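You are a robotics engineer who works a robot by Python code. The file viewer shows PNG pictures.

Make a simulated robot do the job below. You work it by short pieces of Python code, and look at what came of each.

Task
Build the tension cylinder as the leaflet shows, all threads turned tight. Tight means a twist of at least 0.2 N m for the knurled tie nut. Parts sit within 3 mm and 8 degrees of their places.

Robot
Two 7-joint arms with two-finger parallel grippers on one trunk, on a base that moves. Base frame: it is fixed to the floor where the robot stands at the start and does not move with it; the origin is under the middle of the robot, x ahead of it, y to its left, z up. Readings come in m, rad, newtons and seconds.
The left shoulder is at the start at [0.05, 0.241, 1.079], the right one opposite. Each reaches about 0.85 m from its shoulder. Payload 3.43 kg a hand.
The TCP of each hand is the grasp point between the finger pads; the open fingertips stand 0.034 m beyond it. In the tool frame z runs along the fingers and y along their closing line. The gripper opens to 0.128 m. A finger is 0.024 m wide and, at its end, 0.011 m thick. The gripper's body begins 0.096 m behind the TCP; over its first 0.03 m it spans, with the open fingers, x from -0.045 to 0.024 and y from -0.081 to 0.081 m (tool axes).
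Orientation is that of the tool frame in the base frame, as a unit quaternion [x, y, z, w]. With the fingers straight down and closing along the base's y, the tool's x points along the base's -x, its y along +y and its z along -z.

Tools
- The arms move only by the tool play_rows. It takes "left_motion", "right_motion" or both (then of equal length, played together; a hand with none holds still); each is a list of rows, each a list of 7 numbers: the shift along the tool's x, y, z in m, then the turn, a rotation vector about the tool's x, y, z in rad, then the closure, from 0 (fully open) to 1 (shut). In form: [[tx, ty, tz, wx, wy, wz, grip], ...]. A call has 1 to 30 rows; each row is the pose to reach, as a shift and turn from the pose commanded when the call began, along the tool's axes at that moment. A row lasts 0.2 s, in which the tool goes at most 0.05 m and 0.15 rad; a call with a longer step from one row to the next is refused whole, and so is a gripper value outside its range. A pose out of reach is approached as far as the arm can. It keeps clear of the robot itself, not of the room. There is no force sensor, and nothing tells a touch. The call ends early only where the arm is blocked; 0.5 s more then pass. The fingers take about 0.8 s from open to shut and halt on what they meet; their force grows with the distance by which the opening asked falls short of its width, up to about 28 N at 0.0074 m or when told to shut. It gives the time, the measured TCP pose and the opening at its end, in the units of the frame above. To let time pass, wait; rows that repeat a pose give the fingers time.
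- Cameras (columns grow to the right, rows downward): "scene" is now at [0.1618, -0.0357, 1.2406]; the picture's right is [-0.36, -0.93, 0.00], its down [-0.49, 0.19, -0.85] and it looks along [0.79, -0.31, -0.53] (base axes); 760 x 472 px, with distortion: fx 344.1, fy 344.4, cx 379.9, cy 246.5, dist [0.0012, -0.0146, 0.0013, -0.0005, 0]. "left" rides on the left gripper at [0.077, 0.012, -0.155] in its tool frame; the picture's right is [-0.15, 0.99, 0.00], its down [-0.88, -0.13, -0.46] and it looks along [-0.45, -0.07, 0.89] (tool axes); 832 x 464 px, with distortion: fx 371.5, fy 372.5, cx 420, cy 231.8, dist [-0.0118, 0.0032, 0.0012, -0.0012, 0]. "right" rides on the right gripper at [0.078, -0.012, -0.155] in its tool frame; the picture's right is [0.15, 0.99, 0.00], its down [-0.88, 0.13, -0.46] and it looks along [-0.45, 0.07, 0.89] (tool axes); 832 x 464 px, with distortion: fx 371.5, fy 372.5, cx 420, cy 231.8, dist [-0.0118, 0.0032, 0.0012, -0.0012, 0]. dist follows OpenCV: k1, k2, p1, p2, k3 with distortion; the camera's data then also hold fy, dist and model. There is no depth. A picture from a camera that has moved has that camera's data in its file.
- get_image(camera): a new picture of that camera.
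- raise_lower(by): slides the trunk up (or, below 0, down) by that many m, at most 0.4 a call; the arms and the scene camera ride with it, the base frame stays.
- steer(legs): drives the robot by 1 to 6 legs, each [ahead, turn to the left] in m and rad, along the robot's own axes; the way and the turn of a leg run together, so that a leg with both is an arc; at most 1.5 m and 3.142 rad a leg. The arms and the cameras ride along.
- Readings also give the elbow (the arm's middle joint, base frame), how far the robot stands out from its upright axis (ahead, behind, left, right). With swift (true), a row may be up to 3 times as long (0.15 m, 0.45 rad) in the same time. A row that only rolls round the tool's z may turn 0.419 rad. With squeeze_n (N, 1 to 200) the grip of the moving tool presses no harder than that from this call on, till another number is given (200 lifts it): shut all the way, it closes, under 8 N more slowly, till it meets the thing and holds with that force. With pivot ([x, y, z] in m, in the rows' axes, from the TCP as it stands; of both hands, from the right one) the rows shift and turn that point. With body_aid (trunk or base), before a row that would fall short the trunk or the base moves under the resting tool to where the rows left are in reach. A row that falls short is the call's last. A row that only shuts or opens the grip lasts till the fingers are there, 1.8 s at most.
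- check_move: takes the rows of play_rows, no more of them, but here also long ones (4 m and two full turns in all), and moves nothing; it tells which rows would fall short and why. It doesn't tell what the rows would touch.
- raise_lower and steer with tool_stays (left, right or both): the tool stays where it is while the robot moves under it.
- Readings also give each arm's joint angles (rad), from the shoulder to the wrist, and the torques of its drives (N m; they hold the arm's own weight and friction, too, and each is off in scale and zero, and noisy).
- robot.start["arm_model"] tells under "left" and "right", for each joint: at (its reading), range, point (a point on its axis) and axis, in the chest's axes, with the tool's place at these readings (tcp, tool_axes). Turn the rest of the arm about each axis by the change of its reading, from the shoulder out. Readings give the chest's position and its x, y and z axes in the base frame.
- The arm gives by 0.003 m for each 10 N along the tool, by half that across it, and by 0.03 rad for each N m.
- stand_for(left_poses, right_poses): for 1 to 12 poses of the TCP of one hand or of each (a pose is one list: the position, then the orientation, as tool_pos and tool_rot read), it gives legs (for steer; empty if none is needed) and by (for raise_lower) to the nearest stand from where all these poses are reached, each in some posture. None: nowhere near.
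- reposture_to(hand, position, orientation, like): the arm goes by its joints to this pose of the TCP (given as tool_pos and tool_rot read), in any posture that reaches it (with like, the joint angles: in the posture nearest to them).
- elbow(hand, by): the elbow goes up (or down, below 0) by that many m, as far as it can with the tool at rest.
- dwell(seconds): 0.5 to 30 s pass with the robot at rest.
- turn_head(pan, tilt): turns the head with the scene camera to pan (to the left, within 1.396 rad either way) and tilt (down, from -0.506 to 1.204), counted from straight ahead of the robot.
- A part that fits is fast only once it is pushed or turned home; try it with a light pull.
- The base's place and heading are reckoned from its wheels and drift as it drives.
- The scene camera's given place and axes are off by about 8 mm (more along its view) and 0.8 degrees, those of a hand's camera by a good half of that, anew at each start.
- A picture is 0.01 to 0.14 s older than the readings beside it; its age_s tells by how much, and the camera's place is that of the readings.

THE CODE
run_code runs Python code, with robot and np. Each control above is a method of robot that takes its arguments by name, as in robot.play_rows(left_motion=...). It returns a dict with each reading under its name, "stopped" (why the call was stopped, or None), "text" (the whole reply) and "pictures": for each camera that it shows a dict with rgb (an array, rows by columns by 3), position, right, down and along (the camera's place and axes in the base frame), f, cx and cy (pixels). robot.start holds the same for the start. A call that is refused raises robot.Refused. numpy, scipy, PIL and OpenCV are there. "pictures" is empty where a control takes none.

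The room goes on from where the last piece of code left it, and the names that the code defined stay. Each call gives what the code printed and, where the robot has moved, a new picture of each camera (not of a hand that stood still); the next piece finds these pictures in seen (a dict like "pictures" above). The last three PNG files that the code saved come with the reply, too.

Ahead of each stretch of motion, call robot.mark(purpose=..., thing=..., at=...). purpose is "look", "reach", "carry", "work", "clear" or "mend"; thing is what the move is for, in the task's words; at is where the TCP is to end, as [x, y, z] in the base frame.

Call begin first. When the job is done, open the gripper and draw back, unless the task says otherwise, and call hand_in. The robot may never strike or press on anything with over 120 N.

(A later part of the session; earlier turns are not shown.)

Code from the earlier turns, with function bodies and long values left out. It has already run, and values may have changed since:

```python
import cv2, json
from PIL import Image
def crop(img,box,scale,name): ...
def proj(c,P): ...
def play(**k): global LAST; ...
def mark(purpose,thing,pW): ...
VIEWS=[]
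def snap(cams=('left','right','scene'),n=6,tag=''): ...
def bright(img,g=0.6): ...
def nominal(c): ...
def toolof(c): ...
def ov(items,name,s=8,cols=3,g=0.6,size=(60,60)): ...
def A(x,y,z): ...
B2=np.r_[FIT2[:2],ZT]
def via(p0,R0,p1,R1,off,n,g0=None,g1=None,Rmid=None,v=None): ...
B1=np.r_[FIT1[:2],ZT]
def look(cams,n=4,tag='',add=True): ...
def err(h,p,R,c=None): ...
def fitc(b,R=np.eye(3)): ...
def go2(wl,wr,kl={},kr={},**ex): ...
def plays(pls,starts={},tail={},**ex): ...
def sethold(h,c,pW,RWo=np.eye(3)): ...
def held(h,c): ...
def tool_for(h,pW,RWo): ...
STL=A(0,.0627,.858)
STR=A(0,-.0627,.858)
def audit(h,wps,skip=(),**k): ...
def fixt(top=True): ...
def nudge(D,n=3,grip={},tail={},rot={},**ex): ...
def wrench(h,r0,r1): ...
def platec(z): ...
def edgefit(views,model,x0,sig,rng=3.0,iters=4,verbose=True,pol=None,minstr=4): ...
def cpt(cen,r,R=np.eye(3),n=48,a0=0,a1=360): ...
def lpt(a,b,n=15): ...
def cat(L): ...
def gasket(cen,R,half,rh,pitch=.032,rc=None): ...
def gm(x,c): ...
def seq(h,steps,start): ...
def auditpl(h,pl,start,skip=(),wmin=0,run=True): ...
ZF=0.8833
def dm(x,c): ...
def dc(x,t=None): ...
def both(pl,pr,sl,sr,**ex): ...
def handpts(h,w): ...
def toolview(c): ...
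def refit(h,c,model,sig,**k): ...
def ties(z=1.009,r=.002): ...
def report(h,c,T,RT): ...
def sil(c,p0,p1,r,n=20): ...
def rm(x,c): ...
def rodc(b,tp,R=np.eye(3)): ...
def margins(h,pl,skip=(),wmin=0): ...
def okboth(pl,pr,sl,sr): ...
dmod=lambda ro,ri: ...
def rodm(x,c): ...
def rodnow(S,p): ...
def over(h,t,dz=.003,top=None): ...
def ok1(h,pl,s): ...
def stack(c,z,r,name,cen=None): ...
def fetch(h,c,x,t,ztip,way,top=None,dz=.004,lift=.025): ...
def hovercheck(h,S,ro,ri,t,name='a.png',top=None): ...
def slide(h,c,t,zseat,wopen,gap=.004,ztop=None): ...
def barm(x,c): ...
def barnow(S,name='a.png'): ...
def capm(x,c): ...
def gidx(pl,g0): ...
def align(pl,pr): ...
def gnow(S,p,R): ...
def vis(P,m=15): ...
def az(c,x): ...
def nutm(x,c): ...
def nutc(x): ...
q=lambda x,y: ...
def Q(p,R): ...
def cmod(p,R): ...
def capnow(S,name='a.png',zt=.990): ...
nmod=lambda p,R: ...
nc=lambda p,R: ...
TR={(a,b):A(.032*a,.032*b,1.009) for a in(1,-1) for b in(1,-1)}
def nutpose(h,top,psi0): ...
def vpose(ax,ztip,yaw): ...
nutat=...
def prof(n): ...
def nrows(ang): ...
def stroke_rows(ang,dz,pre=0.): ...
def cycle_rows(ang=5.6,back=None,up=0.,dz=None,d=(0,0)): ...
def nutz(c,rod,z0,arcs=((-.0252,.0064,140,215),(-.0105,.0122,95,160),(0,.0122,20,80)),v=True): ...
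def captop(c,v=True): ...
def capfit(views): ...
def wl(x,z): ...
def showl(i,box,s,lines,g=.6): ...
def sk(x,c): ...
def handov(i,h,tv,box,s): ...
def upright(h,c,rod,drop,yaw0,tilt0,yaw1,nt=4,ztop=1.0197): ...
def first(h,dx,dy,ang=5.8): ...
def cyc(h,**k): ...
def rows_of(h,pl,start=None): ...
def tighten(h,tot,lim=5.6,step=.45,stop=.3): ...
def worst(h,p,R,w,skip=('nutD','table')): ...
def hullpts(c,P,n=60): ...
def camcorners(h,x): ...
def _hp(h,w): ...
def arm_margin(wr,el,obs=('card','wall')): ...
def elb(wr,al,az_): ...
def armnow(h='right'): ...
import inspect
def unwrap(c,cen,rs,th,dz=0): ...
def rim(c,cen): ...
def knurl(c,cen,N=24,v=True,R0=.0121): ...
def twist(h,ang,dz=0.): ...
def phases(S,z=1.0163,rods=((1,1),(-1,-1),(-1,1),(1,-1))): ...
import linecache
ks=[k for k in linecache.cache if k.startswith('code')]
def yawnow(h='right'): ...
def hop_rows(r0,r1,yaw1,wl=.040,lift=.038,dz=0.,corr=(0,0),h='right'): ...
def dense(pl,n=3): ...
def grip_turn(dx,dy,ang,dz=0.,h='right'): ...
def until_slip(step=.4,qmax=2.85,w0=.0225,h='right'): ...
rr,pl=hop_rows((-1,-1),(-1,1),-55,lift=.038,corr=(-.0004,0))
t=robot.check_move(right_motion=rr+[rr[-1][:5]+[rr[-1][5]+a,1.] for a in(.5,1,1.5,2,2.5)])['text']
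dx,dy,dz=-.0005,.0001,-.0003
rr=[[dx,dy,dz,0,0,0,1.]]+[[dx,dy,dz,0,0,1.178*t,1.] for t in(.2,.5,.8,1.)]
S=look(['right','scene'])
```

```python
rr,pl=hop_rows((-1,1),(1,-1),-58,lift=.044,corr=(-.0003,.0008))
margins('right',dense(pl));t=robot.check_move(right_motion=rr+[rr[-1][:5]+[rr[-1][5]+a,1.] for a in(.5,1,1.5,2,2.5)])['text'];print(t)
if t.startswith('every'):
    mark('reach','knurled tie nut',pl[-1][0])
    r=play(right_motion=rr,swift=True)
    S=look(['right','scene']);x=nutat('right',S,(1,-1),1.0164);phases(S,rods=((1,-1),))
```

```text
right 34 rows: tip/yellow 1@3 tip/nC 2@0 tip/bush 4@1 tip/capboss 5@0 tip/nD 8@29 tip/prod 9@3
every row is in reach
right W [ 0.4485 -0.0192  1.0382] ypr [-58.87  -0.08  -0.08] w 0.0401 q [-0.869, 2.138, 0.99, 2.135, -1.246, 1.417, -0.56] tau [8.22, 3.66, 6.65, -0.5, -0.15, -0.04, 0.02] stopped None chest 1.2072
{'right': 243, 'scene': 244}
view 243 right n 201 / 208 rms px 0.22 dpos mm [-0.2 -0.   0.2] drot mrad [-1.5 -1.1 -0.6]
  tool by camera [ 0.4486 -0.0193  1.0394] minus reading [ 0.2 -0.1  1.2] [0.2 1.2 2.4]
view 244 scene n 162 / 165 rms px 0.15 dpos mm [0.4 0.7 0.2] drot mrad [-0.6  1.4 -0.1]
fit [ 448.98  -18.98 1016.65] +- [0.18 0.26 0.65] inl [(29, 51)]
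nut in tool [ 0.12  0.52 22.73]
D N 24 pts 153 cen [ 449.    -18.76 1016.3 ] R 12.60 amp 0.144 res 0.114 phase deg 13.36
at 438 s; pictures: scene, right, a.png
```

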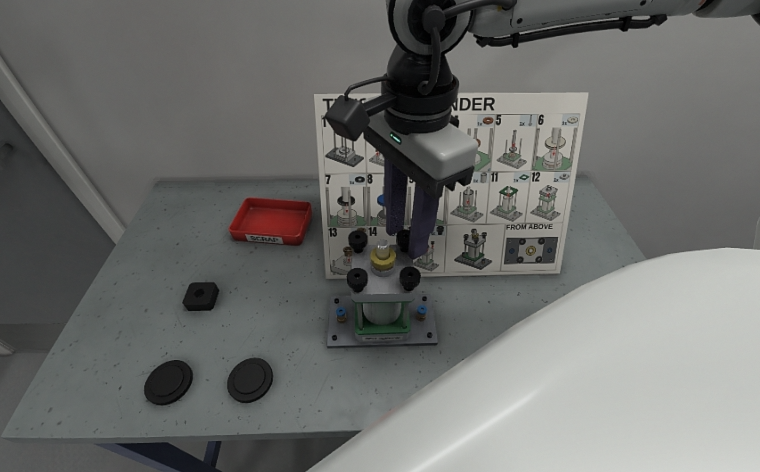

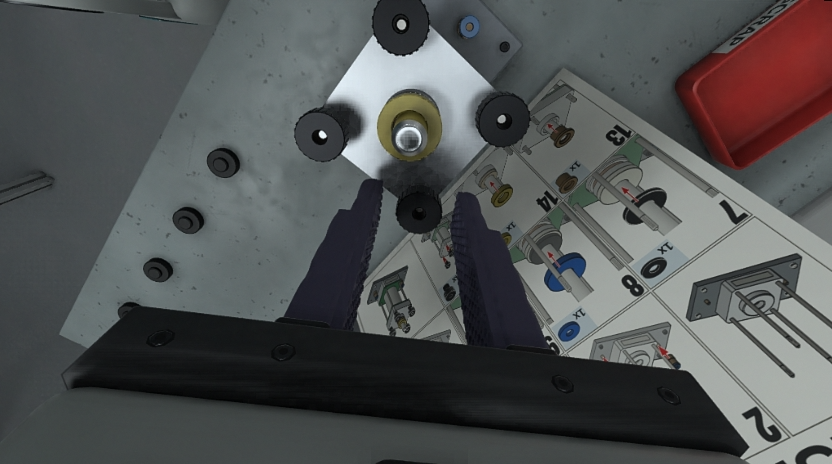

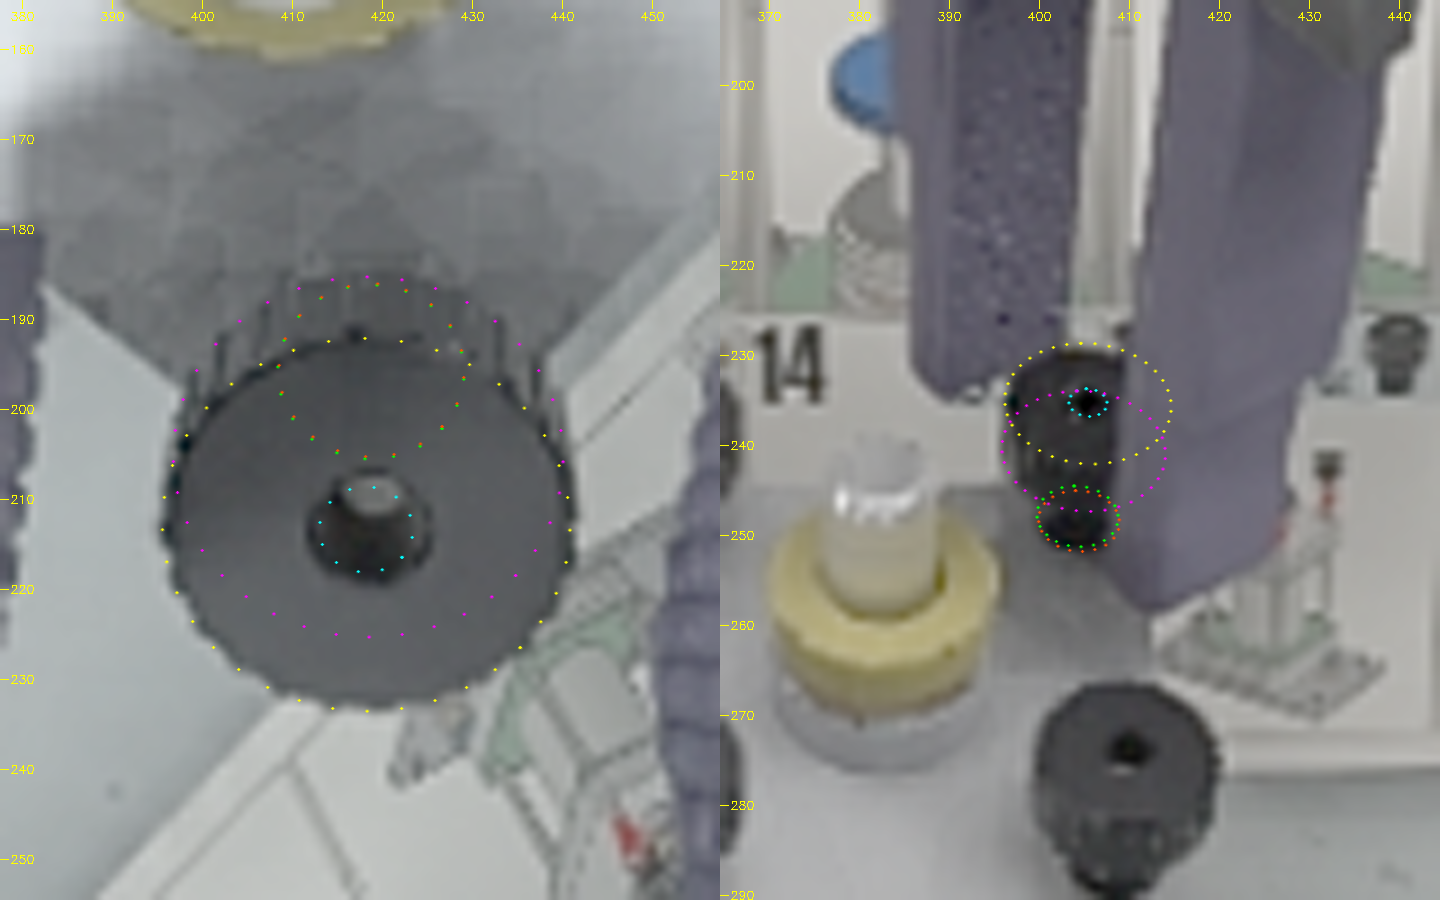

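```python
mark('work','knurled tie nut',np.r_[TR[(1,-1)][:2],1.0395])
dx,dy,dz=.0001,.0004,-.0003
rr=[[dx,dy,dz,0,0,0,1.]]+[[dx,dy,dz,0,0,.654*t,1.] for t in(.5,1.)]
r=play(right_motion=rr)
S=look(['right','scene']);phases(S)
```

```text
right W [ 0.45   -0.0175  1.039 ] ypr [-95.56  -0.21   0.15] w 0.0233 q [-0.813, 2.162, 0.927, 2.133, -1.225, 1.384, 0.073] tau [8.36, 3.37, 6.68, -1.14, -0.27, 0.21, 0.27] stopped None chest 1.207
{'right': 245, 'scene': 246}
view 245 right n 79 / 87 rms px 0.14 dpos mm [ 0.8 -0.2  1. ] drot mrad [-0.2 -2.   0.6]
  tool by camera [ 0.4492 -0.0186  1.0398] minus reading [-0.8 -1.1  0.8] [-0.5 -0.5  0.5]
view 246 scene n 157 / 160 rms px 0.15 dpos mm [-0.3  0.3 -0.1] drot mrad [ 0.3 -0.3  0. ]
A N 24 pts 130 cen [ 449.32   44.79 1016.3 ] R 12.55 amp 0.185 res 0.100 phase deg 14.06
B N 24 pts 176 cen [ 385.52  -18.48 1016.3 ] R 12.64 amp 0.155 res 0.101 phase deg 9.42
C N 24 pts 227 cen [ 386.01   45.03 1016.3 ] R 12.58 amp 0.162 res 0.101 phase deg 13.64
D N 24 pts 111 cen [ 449.16  -18.93 1016.3 ] R 12.55 amp 0.191 res 0.071 phase deg 13.51
at 440 s; pictures: scene, right
```

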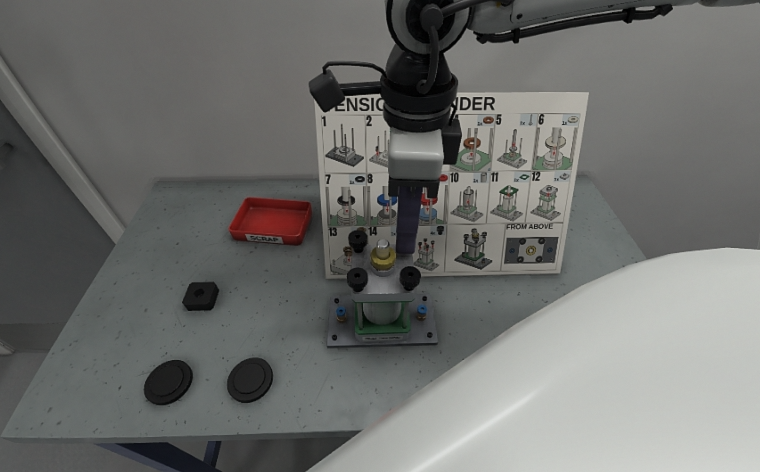

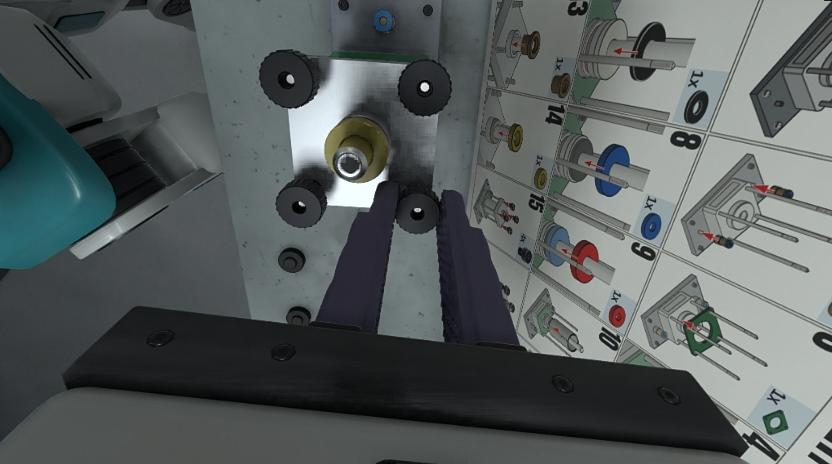

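```python
A0=np.array([.50,.108,.8501]);Bx=np.array([0,-.423,0]);By=np.array([.155,0,.264])
def rect(c,u0,u1,v0,v1,W=1400):
    cf=c.get('fit') or nominal(c);H=int(W*(v1-v0)*np.linalg.norm(By)/((u1-u0)*np.linalg.norm(Bx)))
    U,V=np.meshgrid(np.linspace(u0,u1,W),np.linspace(v1,v0,H));P=A0+U[...,None]*Bx+V[...,None]*By
    q=proj(cf,P.reshape(-1,3)).reshape(H,W,2).astype(np.float32)
    return cv2.remap(bright(c['rgb'],.8),q[...,0],q[...,1],cv2.INTER_CUBIC)
Image.fromarray(rect(VIEWS[245],0,.7,0,.85,1200)).save('a.png')
Image.fromarray(np.vstack([rect(VIEWS[235],.35,1,0,.3,1300),rect(VIEWS[240],.35,1,0,.3,1300)])).save('b.png')
sc=snap(['scene'],16)['scene'];crop(bright(sc['rgb'],.7),(315,220,455,355),8,'c.png')
```

```text
{'scene': 247}
at 440 s; pictures: a.png, b.png, c.png
```

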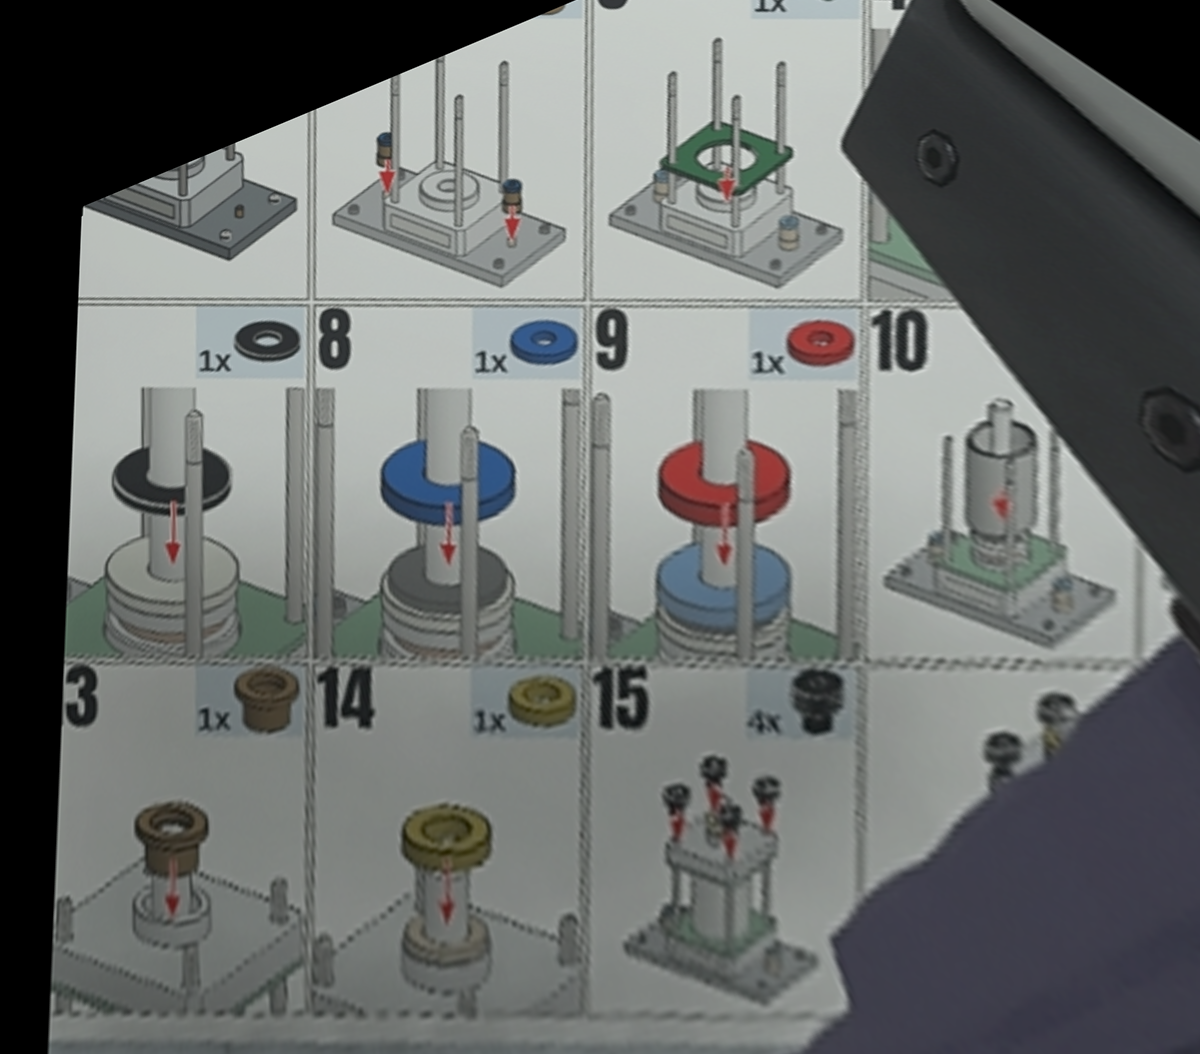

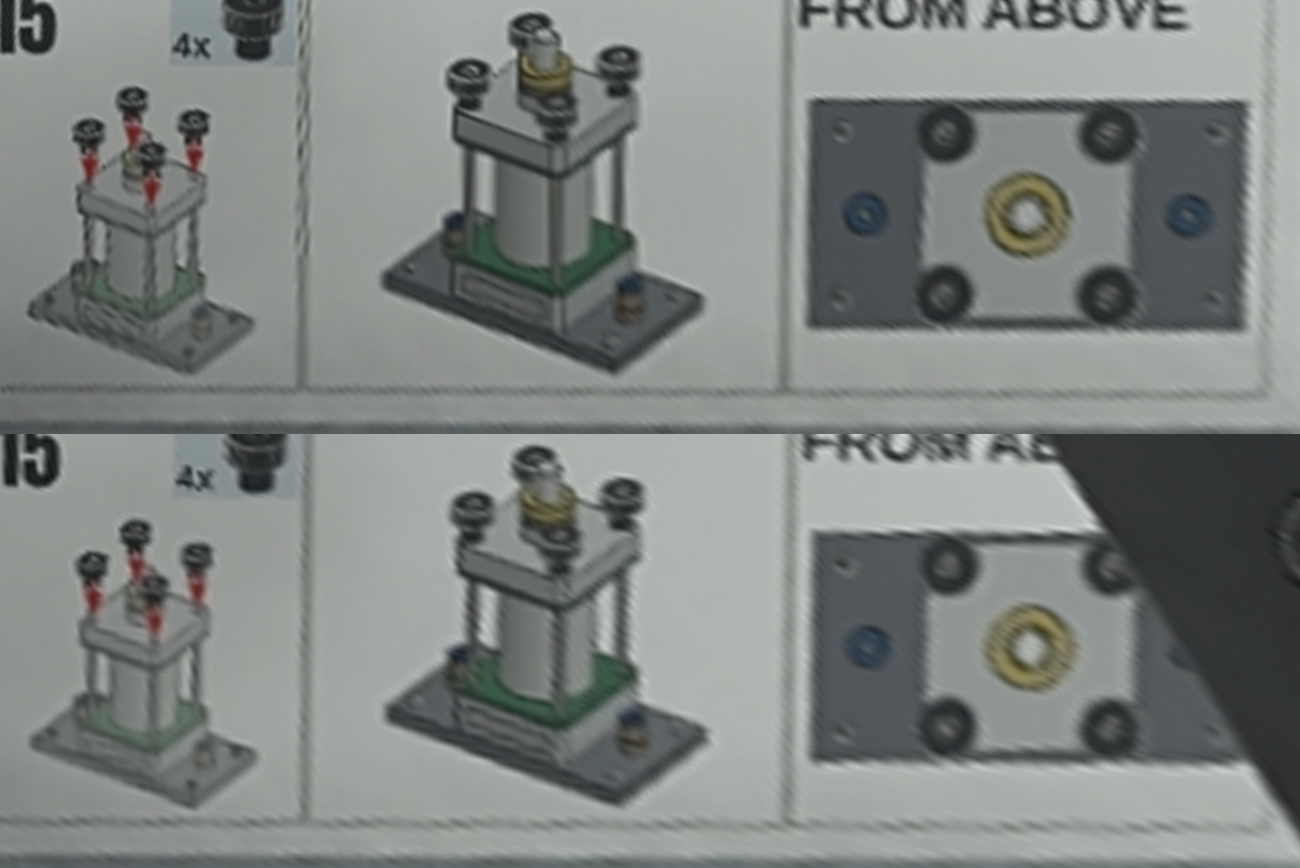

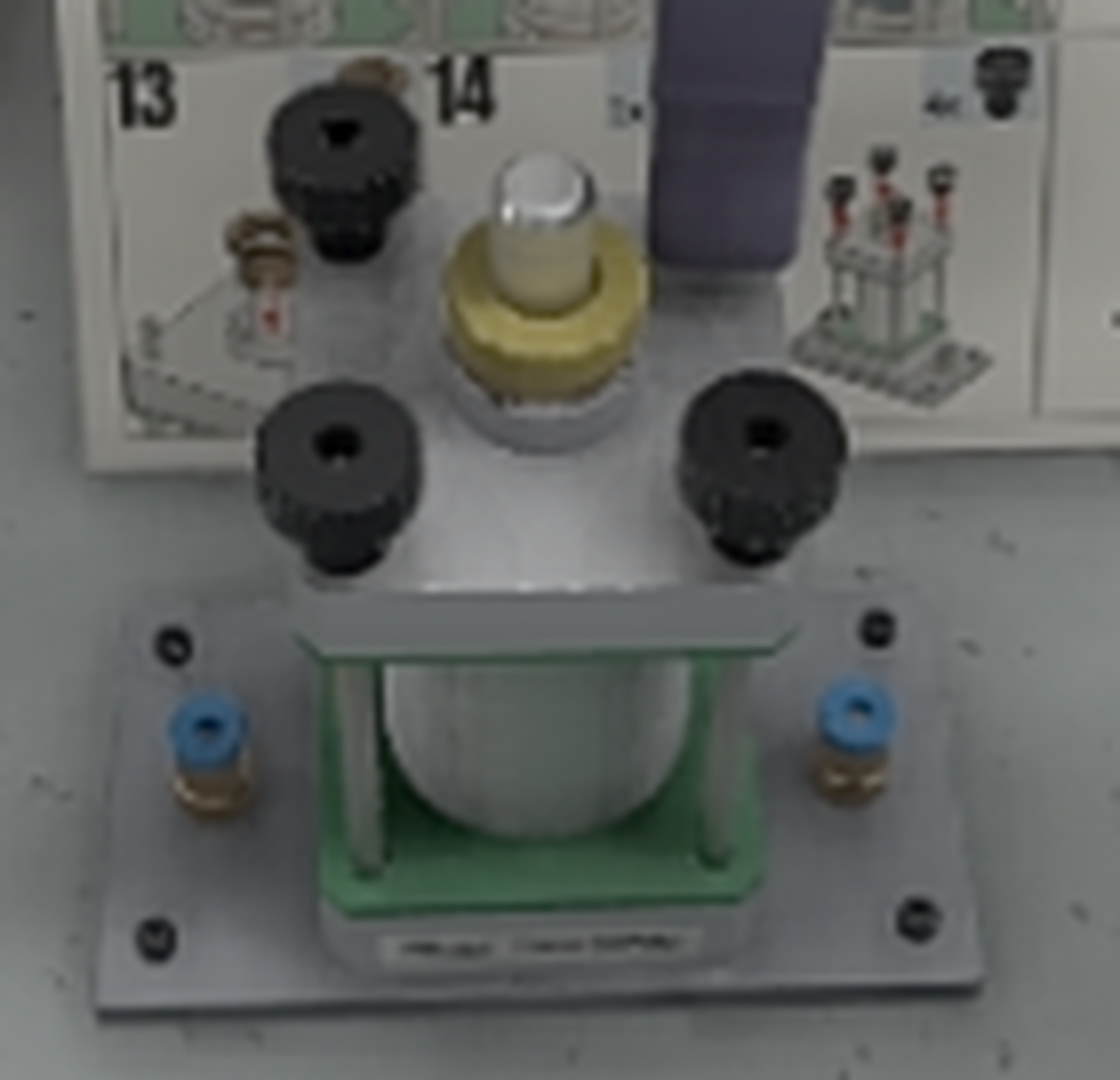

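```python
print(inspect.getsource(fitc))
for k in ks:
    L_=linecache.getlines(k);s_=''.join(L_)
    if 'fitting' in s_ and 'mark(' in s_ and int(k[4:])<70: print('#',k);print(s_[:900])
fa=np.array([.4174,.0128+.061,.872]);fb=np.array([.4174,.0128-.061,.872])
ov([(VIEWS[i],f,[]) for i,f in((230,fa),(238,fa),(247,fa),(224,fb),(227,fb),(247,fb))],'a.png',s=11,size=(44,44),g=.6)
```

```text
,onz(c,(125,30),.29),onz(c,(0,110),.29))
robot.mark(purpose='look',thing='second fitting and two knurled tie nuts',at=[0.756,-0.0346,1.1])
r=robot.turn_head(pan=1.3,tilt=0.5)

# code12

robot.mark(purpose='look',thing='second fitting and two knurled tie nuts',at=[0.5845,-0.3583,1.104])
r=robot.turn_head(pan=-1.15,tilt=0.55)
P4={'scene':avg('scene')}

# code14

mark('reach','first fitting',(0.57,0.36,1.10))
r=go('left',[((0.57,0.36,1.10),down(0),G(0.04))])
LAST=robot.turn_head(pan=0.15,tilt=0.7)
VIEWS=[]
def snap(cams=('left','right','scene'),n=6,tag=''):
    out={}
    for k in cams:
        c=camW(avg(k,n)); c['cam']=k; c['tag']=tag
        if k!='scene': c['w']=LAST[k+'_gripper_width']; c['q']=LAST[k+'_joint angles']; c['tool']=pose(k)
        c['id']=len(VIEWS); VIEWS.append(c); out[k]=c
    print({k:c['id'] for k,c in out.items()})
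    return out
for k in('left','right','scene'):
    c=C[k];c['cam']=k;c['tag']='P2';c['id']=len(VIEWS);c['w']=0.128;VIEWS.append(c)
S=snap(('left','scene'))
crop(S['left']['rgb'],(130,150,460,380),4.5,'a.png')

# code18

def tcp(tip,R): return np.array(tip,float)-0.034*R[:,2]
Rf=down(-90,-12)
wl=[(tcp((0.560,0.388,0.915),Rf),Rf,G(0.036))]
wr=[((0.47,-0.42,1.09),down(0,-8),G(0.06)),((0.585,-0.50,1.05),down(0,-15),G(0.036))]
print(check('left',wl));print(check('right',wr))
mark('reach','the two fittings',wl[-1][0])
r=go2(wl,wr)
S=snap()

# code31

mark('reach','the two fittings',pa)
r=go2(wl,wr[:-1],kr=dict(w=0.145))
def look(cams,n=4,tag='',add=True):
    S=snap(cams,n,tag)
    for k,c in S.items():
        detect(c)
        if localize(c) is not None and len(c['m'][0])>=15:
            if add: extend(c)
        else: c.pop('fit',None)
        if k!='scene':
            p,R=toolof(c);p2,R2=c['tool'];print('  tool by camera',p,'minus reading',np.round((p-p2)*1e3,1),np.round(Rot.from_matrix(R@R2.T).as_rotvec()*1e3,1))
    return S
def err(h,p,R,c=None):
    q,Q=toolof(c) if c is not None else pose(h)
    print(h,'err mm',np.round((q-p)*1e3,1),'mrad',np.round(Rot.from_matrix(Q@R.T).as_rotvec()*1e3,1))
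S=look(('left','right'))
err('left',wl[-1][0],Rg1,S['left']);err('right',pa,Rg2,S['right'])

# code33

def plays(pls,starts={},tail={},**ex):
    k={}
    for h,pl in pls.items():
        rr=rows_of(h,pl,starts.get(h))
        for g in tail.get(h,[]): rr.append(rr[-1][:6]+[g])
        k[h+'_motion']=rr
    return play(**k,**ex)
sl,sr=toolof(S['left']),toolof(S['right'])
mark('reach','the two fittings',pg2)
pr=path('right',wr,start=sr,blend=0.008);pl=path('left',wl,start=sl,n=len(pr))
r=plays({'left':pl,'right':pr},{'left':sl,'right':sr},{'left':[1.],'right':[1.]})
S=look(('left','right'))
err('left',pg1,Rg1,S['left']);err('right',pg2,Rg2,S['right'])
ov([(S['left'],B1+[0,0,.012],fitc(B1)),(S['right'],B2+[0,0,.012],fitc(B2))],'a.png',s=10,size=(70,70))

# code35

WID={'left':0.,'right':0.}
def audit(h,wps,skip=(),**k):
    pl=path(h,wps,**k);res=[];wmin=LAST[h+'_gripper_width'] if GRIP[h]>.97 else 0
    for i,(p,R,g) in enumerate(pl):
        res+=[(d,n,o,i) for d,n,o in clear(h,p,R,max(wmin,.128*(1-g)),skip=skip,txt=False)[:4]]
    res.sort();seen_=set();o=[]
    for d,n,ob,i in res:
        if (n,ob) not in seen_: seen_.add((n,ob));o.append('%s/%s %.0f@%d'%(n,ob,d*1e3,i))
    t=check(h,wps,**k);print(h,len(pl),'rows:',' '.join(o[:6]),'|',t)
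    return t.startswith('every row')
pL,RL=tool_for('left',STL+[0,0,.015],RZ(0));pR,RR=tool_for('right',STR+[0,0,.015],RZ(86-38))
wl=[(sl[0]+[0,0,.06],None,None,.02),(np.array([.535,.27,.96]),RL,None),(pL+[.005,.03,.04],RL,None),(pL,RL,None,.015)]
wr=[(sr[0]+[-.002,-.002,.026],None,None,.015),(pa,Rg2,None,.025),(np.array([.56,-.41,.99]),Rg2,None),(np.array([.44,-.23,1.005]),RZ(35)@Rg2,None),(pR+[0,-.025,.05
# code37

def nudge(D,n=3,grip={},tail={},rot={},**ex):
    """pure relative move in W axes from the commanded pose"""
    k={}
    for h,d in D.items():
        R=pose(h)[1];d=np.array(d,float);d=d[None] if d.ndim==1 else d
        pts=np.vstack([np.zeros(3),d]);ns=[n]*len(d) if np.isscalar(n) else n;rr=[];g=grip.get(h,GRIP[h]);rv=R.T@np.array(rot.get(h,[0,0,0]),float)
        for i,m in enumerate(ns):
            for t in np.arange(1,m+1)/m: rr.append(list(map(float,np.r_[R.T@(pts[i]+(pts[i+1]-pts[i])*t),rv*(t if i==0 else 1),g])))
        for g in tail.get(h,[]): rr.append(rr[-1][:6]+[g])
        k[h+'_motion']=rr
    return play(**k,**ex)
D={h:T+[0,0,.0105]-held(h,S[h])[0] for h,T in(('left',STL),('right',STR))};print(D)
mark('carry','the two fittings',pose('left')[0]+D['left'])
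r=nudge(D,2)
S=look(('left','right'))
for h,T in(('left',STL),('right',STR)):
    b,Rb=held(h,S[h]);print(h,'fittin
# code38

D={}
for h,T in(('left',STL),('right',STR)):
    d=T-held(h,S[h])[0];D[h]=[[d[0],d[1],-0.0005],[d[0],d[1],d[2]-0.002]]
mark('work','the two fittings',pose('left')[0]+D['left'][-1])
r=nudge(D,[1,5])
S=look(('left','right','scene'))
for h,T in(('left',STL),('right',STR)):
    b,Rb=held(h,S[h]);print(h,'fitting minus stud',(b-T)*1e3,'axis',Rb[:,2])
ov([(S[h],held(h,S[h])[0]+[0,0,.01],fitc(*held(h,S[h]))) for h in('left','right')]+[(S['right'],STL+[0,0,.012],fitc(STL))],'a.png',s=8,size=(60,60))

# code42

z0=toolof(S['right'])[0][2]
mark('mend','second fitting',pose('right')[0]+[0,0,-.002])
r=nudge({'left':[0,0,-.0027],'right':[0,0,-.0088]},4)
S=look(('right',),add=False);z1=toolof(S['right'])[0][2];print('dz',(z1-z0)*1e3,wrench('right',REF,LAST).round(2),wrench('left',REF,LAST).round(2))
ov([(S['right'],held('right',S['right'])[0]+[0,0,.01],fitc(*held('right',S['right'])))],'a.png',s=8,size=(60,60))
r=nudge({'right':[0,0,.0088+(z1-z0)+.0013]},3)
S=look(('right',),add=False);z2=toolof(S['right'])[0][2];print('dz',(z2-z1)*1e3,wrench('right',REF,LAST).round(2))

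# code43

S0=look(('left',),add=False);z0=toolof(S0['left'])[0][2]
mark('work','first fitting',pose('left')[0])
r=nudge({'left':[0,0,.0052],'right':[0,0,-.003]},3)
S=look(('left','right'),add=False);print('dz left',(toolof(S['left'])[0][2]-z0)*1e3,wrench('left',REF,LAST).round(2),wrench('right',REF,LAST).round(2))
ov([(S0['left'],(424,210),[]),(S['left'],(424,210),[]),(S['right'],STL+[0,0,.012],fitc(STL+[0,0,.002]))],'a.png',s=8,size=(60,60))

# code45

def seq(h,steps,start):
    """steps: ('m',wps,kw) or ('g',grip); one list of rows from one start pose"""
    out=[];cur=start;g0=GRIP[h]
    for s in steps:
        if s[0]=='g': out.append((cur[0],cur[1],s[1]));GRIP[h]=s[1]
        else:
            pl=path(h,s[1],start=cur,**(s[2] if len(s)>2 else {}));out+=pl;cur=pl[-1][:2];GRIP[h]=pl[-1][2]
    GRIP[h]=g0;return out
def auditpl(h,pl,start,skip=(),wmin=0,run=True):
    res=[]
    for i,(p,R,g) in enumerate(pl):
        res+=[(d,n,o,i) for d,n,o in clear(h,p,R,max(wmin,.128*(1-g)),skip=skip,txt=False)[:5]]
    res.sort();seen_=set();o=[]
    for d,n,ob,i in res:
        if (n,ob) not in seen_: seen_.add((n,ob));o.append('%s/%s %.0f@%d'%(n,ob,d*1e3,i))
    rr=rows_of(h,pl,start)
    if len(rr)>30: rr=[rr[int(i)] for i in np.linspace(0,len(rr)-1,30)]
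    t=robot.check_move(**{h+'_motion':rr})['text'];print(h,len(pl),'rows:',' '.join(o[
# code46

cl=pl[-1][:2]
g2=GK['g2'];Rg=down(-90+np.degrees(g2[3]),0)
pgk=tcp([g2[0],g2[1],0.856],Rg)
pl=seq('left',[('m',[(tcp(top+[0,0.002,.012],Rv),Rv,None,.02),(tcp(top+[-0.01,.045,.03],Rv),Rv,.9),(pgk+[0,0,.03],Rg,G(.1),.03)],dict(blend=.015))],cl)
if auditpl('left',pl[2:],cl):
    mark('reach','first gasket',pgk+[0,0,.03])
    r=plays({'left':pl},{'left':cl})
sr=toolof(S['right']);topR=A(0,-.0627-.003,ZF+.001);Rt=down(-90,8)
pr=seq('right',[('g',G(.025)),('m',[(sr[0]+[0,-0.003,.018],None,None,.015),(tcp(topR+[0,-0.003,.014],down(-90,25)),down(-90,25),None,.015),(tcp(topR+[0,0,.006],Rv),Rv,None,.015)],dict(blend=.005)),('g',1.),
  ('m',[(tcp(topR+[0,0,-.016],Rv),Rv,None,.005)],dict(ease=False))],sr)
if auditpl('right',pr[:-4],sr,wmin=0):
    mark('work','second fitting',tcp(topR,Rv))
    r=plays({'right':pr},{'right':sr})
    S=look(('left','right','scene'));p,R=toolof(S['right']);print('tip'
at 440 s; pictures: a.png
```

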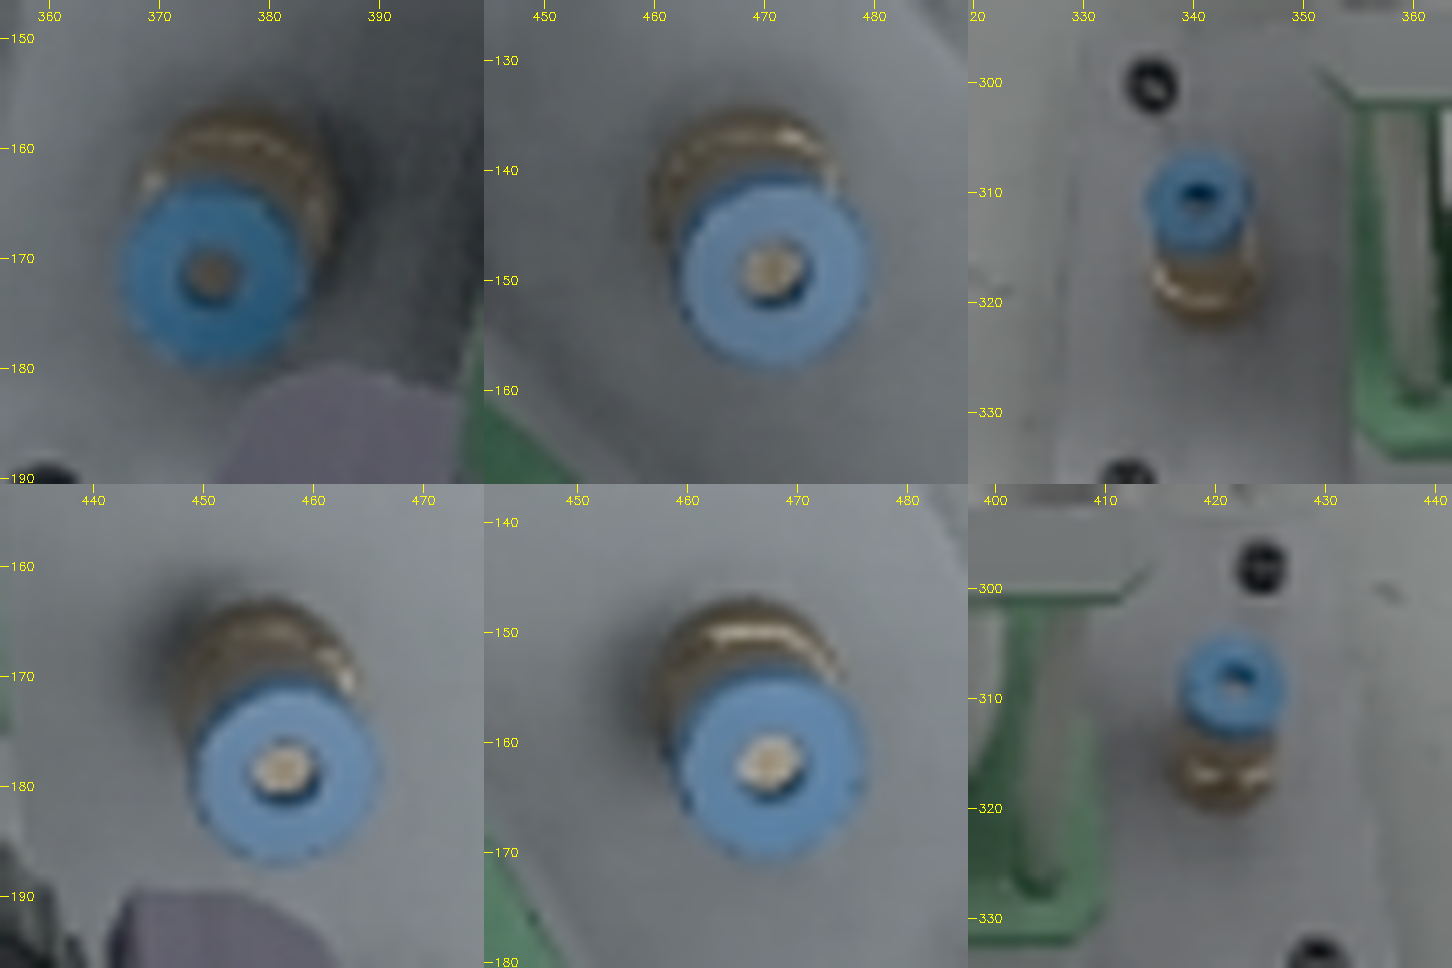

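```python
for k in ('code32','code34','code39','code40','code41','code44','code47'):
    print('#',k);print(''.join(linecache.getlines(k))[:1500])
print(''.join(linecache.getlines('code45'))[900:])
print('STL',STL,'STR',STR,'ZF',ZF,'B1',B1,'B2',B2)
def bluec(c,P):
    u=proj(c['fit'],P);x0,y0=int(u[0])-22,int(u[1])-22
    if x0<0 or y0<0: return None
    im=c['rgb'][y0:y0+45,x0:x0+45].astype(float)
    if im.shape[:2]!=(45,45): return None
    b=(im[...,2]-im[...,0])/(im.sum(2)/3+5);m=(b>.33).astype(np.uint8)
    cs,_=cv2.findContours(cv2.resize((b*100).astype(np.float32),None,fx=4,fy=4,interpolation=cv2.INTER_CUBIC).__gt__(33).astype(np.uint8),cv2.RETR_EXTERNAL,cv2.CHAIN_APPROX_NONE)
    if not cs: return None
    cc=max(cs,key=cv2.contourArea)
    if len(cc)<30: return None
    (ex,ey),(a,b_),_=cv2.fitEllipse(cc);return np.array([x0+(ex+.5)/4-.5,y0+(ey+.5)/4-.5]),a/4,b_/4
from scipy.optimize import least_squares
for nm,f in(('+y',fa),('-y',fb)):
    P=f+[0,0,.011];obs=[]
    for c_ in VIEWS[214:247]:
        if c_.get('fit') is None: continue
        o=bluec(c_,P)
        if o is not None and o[1]/o[2]>.8 and o[1]>8: obs.append((c_,o[0]))
    rs=least_squares(lambda x:np.concatenate([proj(c_['fit'],x)-u for c_,u in obs]),P,loss='soft_l1',f_scale=.3)
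    print(nm,len(obs),np.round(rs.x*1e3,2),np.round(np.std(rs.fun),2))
```

```text
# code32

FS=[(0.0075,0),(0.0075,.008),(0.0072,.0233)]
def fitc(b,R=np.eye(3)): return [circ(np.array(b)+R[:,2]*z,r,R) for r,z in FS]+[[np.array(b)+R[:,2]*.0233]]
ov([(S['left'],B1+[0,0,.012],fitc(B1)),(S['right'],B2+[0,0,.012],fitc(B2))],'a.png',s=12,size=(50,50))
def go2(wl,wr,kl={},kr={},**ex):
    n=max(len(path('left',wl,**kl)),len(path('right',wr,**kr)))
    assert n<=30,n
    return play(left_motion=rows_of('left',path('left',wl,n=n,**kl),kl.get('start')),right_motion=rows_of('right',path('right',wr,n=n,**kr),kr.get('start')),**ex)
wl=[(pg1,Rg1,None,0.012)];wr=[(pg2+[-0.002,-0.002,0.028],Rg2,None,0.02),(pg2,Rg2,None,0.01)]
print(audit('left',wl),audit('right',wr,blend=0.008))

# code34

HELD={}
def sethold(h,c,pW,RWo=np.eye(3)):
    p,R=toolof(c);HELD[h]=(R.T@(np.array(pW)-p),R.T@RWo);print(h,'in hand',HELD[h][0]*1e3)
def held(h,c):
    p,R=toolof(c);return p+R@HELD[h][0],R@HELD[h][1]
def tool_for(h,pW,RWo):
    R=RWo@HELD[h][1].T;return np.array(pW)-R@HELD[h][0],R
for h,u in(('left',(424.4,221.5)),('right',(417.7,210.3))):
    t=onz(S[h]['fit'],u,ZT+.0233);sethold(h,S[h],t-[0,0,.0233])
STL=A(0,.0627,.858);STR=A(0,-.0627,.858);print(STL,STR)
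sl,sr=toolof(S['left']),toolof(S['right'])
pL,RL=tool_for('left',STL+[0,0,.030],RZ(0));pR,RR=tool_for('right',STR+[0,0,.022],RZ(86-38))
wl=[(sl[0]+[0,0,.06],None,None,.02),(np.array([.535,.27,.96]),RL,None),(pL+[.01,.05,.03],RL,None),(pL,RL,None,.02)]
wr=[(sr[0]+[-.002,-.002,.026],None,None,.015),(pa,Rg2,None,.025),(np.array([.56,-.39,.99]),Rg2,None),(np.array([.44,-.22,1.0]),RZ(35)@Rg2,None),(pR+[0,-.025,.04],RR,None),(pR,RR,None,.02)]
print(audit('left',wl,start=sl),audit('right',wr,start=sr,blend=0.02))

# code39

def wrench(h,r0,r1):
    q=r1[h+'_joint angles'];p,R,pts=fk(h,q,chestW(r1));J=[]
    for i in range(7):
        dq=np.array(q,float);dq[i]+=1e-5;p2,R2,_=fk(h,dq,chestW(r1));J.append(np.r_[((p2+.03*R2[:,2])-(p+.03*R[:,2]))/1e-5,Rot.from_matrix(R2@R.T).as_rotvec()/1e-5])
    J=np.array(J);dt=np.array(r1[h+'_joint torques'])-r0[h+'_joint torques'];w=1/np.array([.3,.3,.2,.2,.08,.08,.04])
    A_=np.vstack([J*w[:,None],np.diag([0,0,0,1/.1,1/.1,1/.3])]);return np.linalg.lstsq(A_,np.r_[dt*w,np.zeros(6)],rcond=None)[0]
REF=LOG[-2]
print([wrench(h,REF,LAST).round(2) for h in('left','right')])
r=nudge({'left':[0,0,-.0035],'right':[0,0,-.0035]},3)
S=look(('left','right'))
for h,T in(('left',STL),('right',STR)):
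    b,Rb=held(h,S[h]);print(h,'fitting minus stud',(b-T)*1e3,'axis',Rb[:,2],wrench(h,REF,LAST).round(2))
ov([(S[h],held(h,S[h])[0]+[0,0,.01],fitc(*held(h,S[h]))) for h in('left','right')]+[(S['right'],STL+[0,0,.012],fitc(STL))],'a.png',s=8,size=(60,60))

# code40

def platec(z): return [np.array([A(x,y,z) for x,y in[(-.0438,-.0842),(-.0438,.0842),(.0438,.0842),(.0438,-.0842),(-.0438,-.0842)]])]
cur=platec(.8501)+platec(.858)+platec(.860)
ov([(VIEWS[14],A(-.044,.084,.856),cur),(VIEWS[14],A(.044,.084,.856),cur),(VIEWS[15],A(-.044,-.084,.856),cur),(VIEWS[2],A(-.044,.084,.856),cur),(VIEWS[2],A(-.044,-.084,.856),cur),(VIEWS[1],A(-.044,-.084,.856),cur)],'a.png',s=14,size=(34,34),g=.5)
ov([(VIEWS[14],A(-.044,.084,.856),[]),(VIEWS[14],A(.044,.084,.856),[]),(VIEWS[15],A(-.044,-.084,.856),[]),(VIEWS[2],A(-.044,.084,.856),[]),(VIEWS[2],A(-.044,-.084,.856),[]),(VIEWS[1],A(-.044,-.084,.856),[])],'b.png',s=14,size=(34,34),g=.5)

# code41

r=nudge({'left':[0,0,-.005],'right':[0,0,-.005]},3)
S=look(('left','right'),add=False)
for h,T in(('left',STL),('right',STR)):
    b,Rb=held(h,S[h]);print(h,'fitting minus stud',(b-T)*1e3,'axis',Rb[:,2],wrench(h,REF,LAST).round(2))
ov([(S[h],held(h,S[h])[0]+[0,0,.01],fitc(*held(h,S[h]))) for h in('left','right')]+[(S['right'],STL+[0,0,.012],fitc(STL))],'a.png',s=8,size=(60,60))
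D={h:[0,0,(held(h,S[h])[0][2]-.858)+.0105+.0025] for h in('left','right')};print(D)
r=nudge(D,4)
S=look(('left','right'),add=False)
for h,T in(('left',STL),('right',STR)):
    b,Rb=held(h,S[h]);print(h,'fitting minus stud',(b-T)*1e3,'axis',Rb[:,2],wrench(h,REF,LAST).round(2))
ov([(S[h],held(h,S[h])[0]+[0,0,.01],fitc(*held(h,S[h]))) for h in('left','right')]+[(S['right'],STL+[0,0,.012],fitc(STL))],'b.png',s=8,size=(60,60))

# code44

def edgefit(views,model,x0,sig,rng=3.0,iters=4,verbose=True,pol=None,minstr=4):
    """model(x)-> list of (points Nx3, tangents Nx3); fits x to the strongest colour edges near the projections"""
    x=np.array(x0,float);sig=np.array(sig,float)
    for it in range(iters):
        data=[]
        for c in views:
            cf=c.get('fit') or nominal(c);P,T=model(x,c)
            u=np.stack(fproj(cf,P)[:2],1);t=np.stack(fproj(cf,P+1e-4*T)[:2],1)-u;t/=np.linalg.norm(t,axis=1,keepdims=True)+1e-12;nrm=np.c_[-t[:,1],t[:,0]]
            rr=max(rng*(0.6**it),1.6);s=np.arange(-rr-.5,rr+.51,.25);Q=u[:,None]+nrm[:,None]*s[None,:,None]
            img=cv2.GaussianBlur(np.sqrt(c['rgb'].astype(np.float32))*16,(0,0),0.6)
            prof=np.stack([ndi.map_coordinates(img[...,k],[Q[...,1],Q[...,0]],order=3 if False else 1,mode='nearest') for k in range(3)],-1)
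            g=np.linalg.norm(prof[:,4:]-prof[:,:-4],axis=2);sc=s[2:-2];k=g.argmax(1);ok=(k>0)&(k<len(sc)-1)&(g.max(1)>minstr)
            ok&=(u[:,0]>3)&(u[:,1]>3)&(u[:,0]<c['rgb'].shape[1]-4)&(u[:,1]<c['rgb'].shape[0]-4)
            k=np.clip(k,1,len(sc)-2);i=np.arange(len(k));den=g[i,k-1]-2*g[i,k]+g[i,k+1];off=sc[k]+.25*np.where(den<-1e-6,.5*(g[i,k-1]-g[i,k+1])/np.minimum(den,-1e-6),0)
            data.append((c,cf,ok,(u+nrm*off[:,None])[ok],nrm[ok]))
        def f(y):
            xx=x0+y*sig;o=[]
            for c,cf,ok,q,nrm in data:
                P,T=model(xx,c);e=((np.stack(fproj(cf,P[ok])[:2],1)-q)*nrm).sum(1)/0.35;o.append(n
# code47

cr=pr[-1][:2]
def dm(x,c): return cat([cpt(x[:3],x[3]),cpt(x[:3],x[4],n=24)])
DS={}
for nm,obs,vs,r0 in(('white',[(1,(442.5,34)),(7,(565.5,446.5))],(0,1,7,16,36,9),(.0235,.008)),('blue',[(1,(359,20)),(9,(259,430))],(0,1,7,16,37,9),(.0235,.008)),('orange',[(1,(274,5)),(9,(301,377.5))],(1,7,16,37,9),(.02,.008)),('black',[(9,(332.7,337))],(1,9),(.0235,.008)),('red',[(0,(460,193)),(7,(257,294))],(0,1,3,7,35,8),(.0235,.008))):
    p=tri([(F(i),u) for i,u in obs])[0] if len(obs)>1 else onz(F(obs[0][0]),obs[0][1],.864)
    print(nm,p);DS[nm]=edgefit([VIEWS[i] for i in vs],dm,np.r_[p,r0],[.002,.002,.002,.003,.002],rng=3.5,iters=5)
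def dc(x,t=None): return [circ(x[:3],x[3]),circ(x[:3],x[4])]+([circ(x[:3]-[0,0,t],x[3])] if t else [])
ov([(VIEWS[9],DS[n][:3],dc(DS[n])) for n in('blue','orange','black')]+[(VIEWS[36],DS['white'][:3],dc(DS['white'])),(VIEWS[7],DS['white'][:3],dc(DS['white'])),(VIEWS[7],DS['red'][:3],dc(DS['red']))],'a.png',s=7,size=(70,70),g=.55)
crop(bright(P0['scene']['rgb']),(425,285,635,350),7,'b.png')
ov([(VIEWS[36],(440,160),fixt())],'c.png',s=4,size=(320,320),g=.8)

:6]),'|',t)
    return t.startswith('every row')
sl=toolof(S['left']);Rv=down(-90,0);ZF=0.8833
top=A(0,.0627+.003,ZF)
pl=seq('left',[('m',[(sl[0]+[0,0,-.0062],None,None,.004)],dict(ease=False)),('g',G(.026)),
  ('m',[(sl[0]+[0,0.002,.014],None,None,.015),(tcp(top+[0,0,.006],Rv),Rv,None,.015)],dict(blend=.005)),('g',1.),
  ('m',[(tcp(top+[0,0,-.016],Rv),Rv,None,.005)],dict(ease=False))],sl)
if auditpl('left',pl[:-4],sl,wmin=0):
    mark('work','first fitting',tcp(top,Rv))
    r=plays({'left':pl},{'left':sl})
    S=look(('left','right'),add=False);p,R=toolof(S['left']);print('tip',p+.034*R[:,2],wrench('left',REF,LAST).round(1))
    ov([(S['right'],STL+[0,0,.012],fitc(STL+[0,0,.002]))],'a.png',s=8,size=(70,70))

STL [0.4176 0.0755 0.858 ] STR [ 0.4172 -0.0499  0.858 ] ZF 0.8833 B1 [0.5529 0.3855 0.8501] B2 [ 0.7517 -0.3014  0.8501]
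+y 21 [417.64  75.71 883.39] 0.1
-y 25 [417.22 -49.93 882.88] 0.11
at 440 s; pictures: none, as the robot has not moved
```

```python
# plate top corners by triangulation of the short edges in several views
def plm(x,c):
    z=x[0];hx,hy=x[1],x[2]
    return cat([lpt(A(-hx,s*hy,z)+[.006,0,0],A(hx,s*hy,z)-[.006,0,0]) for s in(1,-1)]+[lpt(A(s*hx,t*.05,z),A(s*hx,t*(hy-.006),z)) for s in(1,-1) for t in(1,-1)])
cur=platec(.8501)+platec(.860)
ov([(VIEWS[247],A(-.0438,.0842,.856),cur),(VIEWS[247],A(-.0438,-.0842,.856),cur),(VIEWS[227],A(.0438,-.0842,.856),cur),(VIEWS[238],A(-.0438,.0842,.856),cur),(VIEWS[230],A(.0438,.0842,.856),cur),(VIEWS[222],A(.0438,-.0842,.856),cur)],'a.png',s=14,size=(34,34),g=.5)
ov([(VIEWS[i],P_+[0,0,.012],fitc(P_+[0,0,.002])) for i,P_ in((230,STL),(238,STL),(247,STL),(224,STR),(227,STR),(247,STR))],'b.png',s=11,size=(44,44),g=.6)
print([(c_['id'],c_['cam'][0],round(c_.get('w',0),4),round(c_['tool'][0][2],4) if 'tool' in c_ else None) for c_ in VIEWS[14:42]])
```

```text
[(14, 'l', 0.0142, np.float64(0.9126)), (15, 'r', 0.0151, np.float64(0.9102)), (16, 's', 0, None), (17, 'l', 0.0142, np.float64(0.9078)), (18, 'r', 0.0151, np.float64(0.9032)), (19, 'l', 0.0142, np.float64(0.8989)), (20, 'r', 0.0151, np.float64(0.8965)), (21, 's', 0, None), (22, 'l', 0.0142, np.float64(0.8989)), (23, 'r', 0.0151, np.float64(0.8965)), (24, 'l', 0.0143, np.float64(0.8958)), (25, 'r', 0.0152, np.float64(0.8935)), (26, 'l', 0.0142, np.float64(0.8959)), (27, 'r', 0.0151, np.float64(0.8952)), (28, 'r', 0.0151, np.float64(0.8925)), (29, 'r', 0.0151, np.float64(0.8959)), (30, 'l', 0.0142, np.float64(0.8959)), (31, 'l', 0.0142, np.float64(0.9008)), (32, 'r', 0.0151, np.float64(0.8948)), (33, 'l', 0.0, np.float64(0.9171)), (34, 'r', 0.0151, np.float64(0.8949)), (35, 'l', 0.0994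, np.float64(0.9181)), (36, 'r', 0.0, np.float64(0.9188)), (37, 's', 0, None), (38, 'l', 0.0809, np.float64(0.8901)), (39, 'r', 0.0559, np.float64(0.9169)), (40, 'l', 0.0809, np.float64(1.0425)), (41, 's', 0, None)]
at 440 s; pictures: a.png, b.png
```

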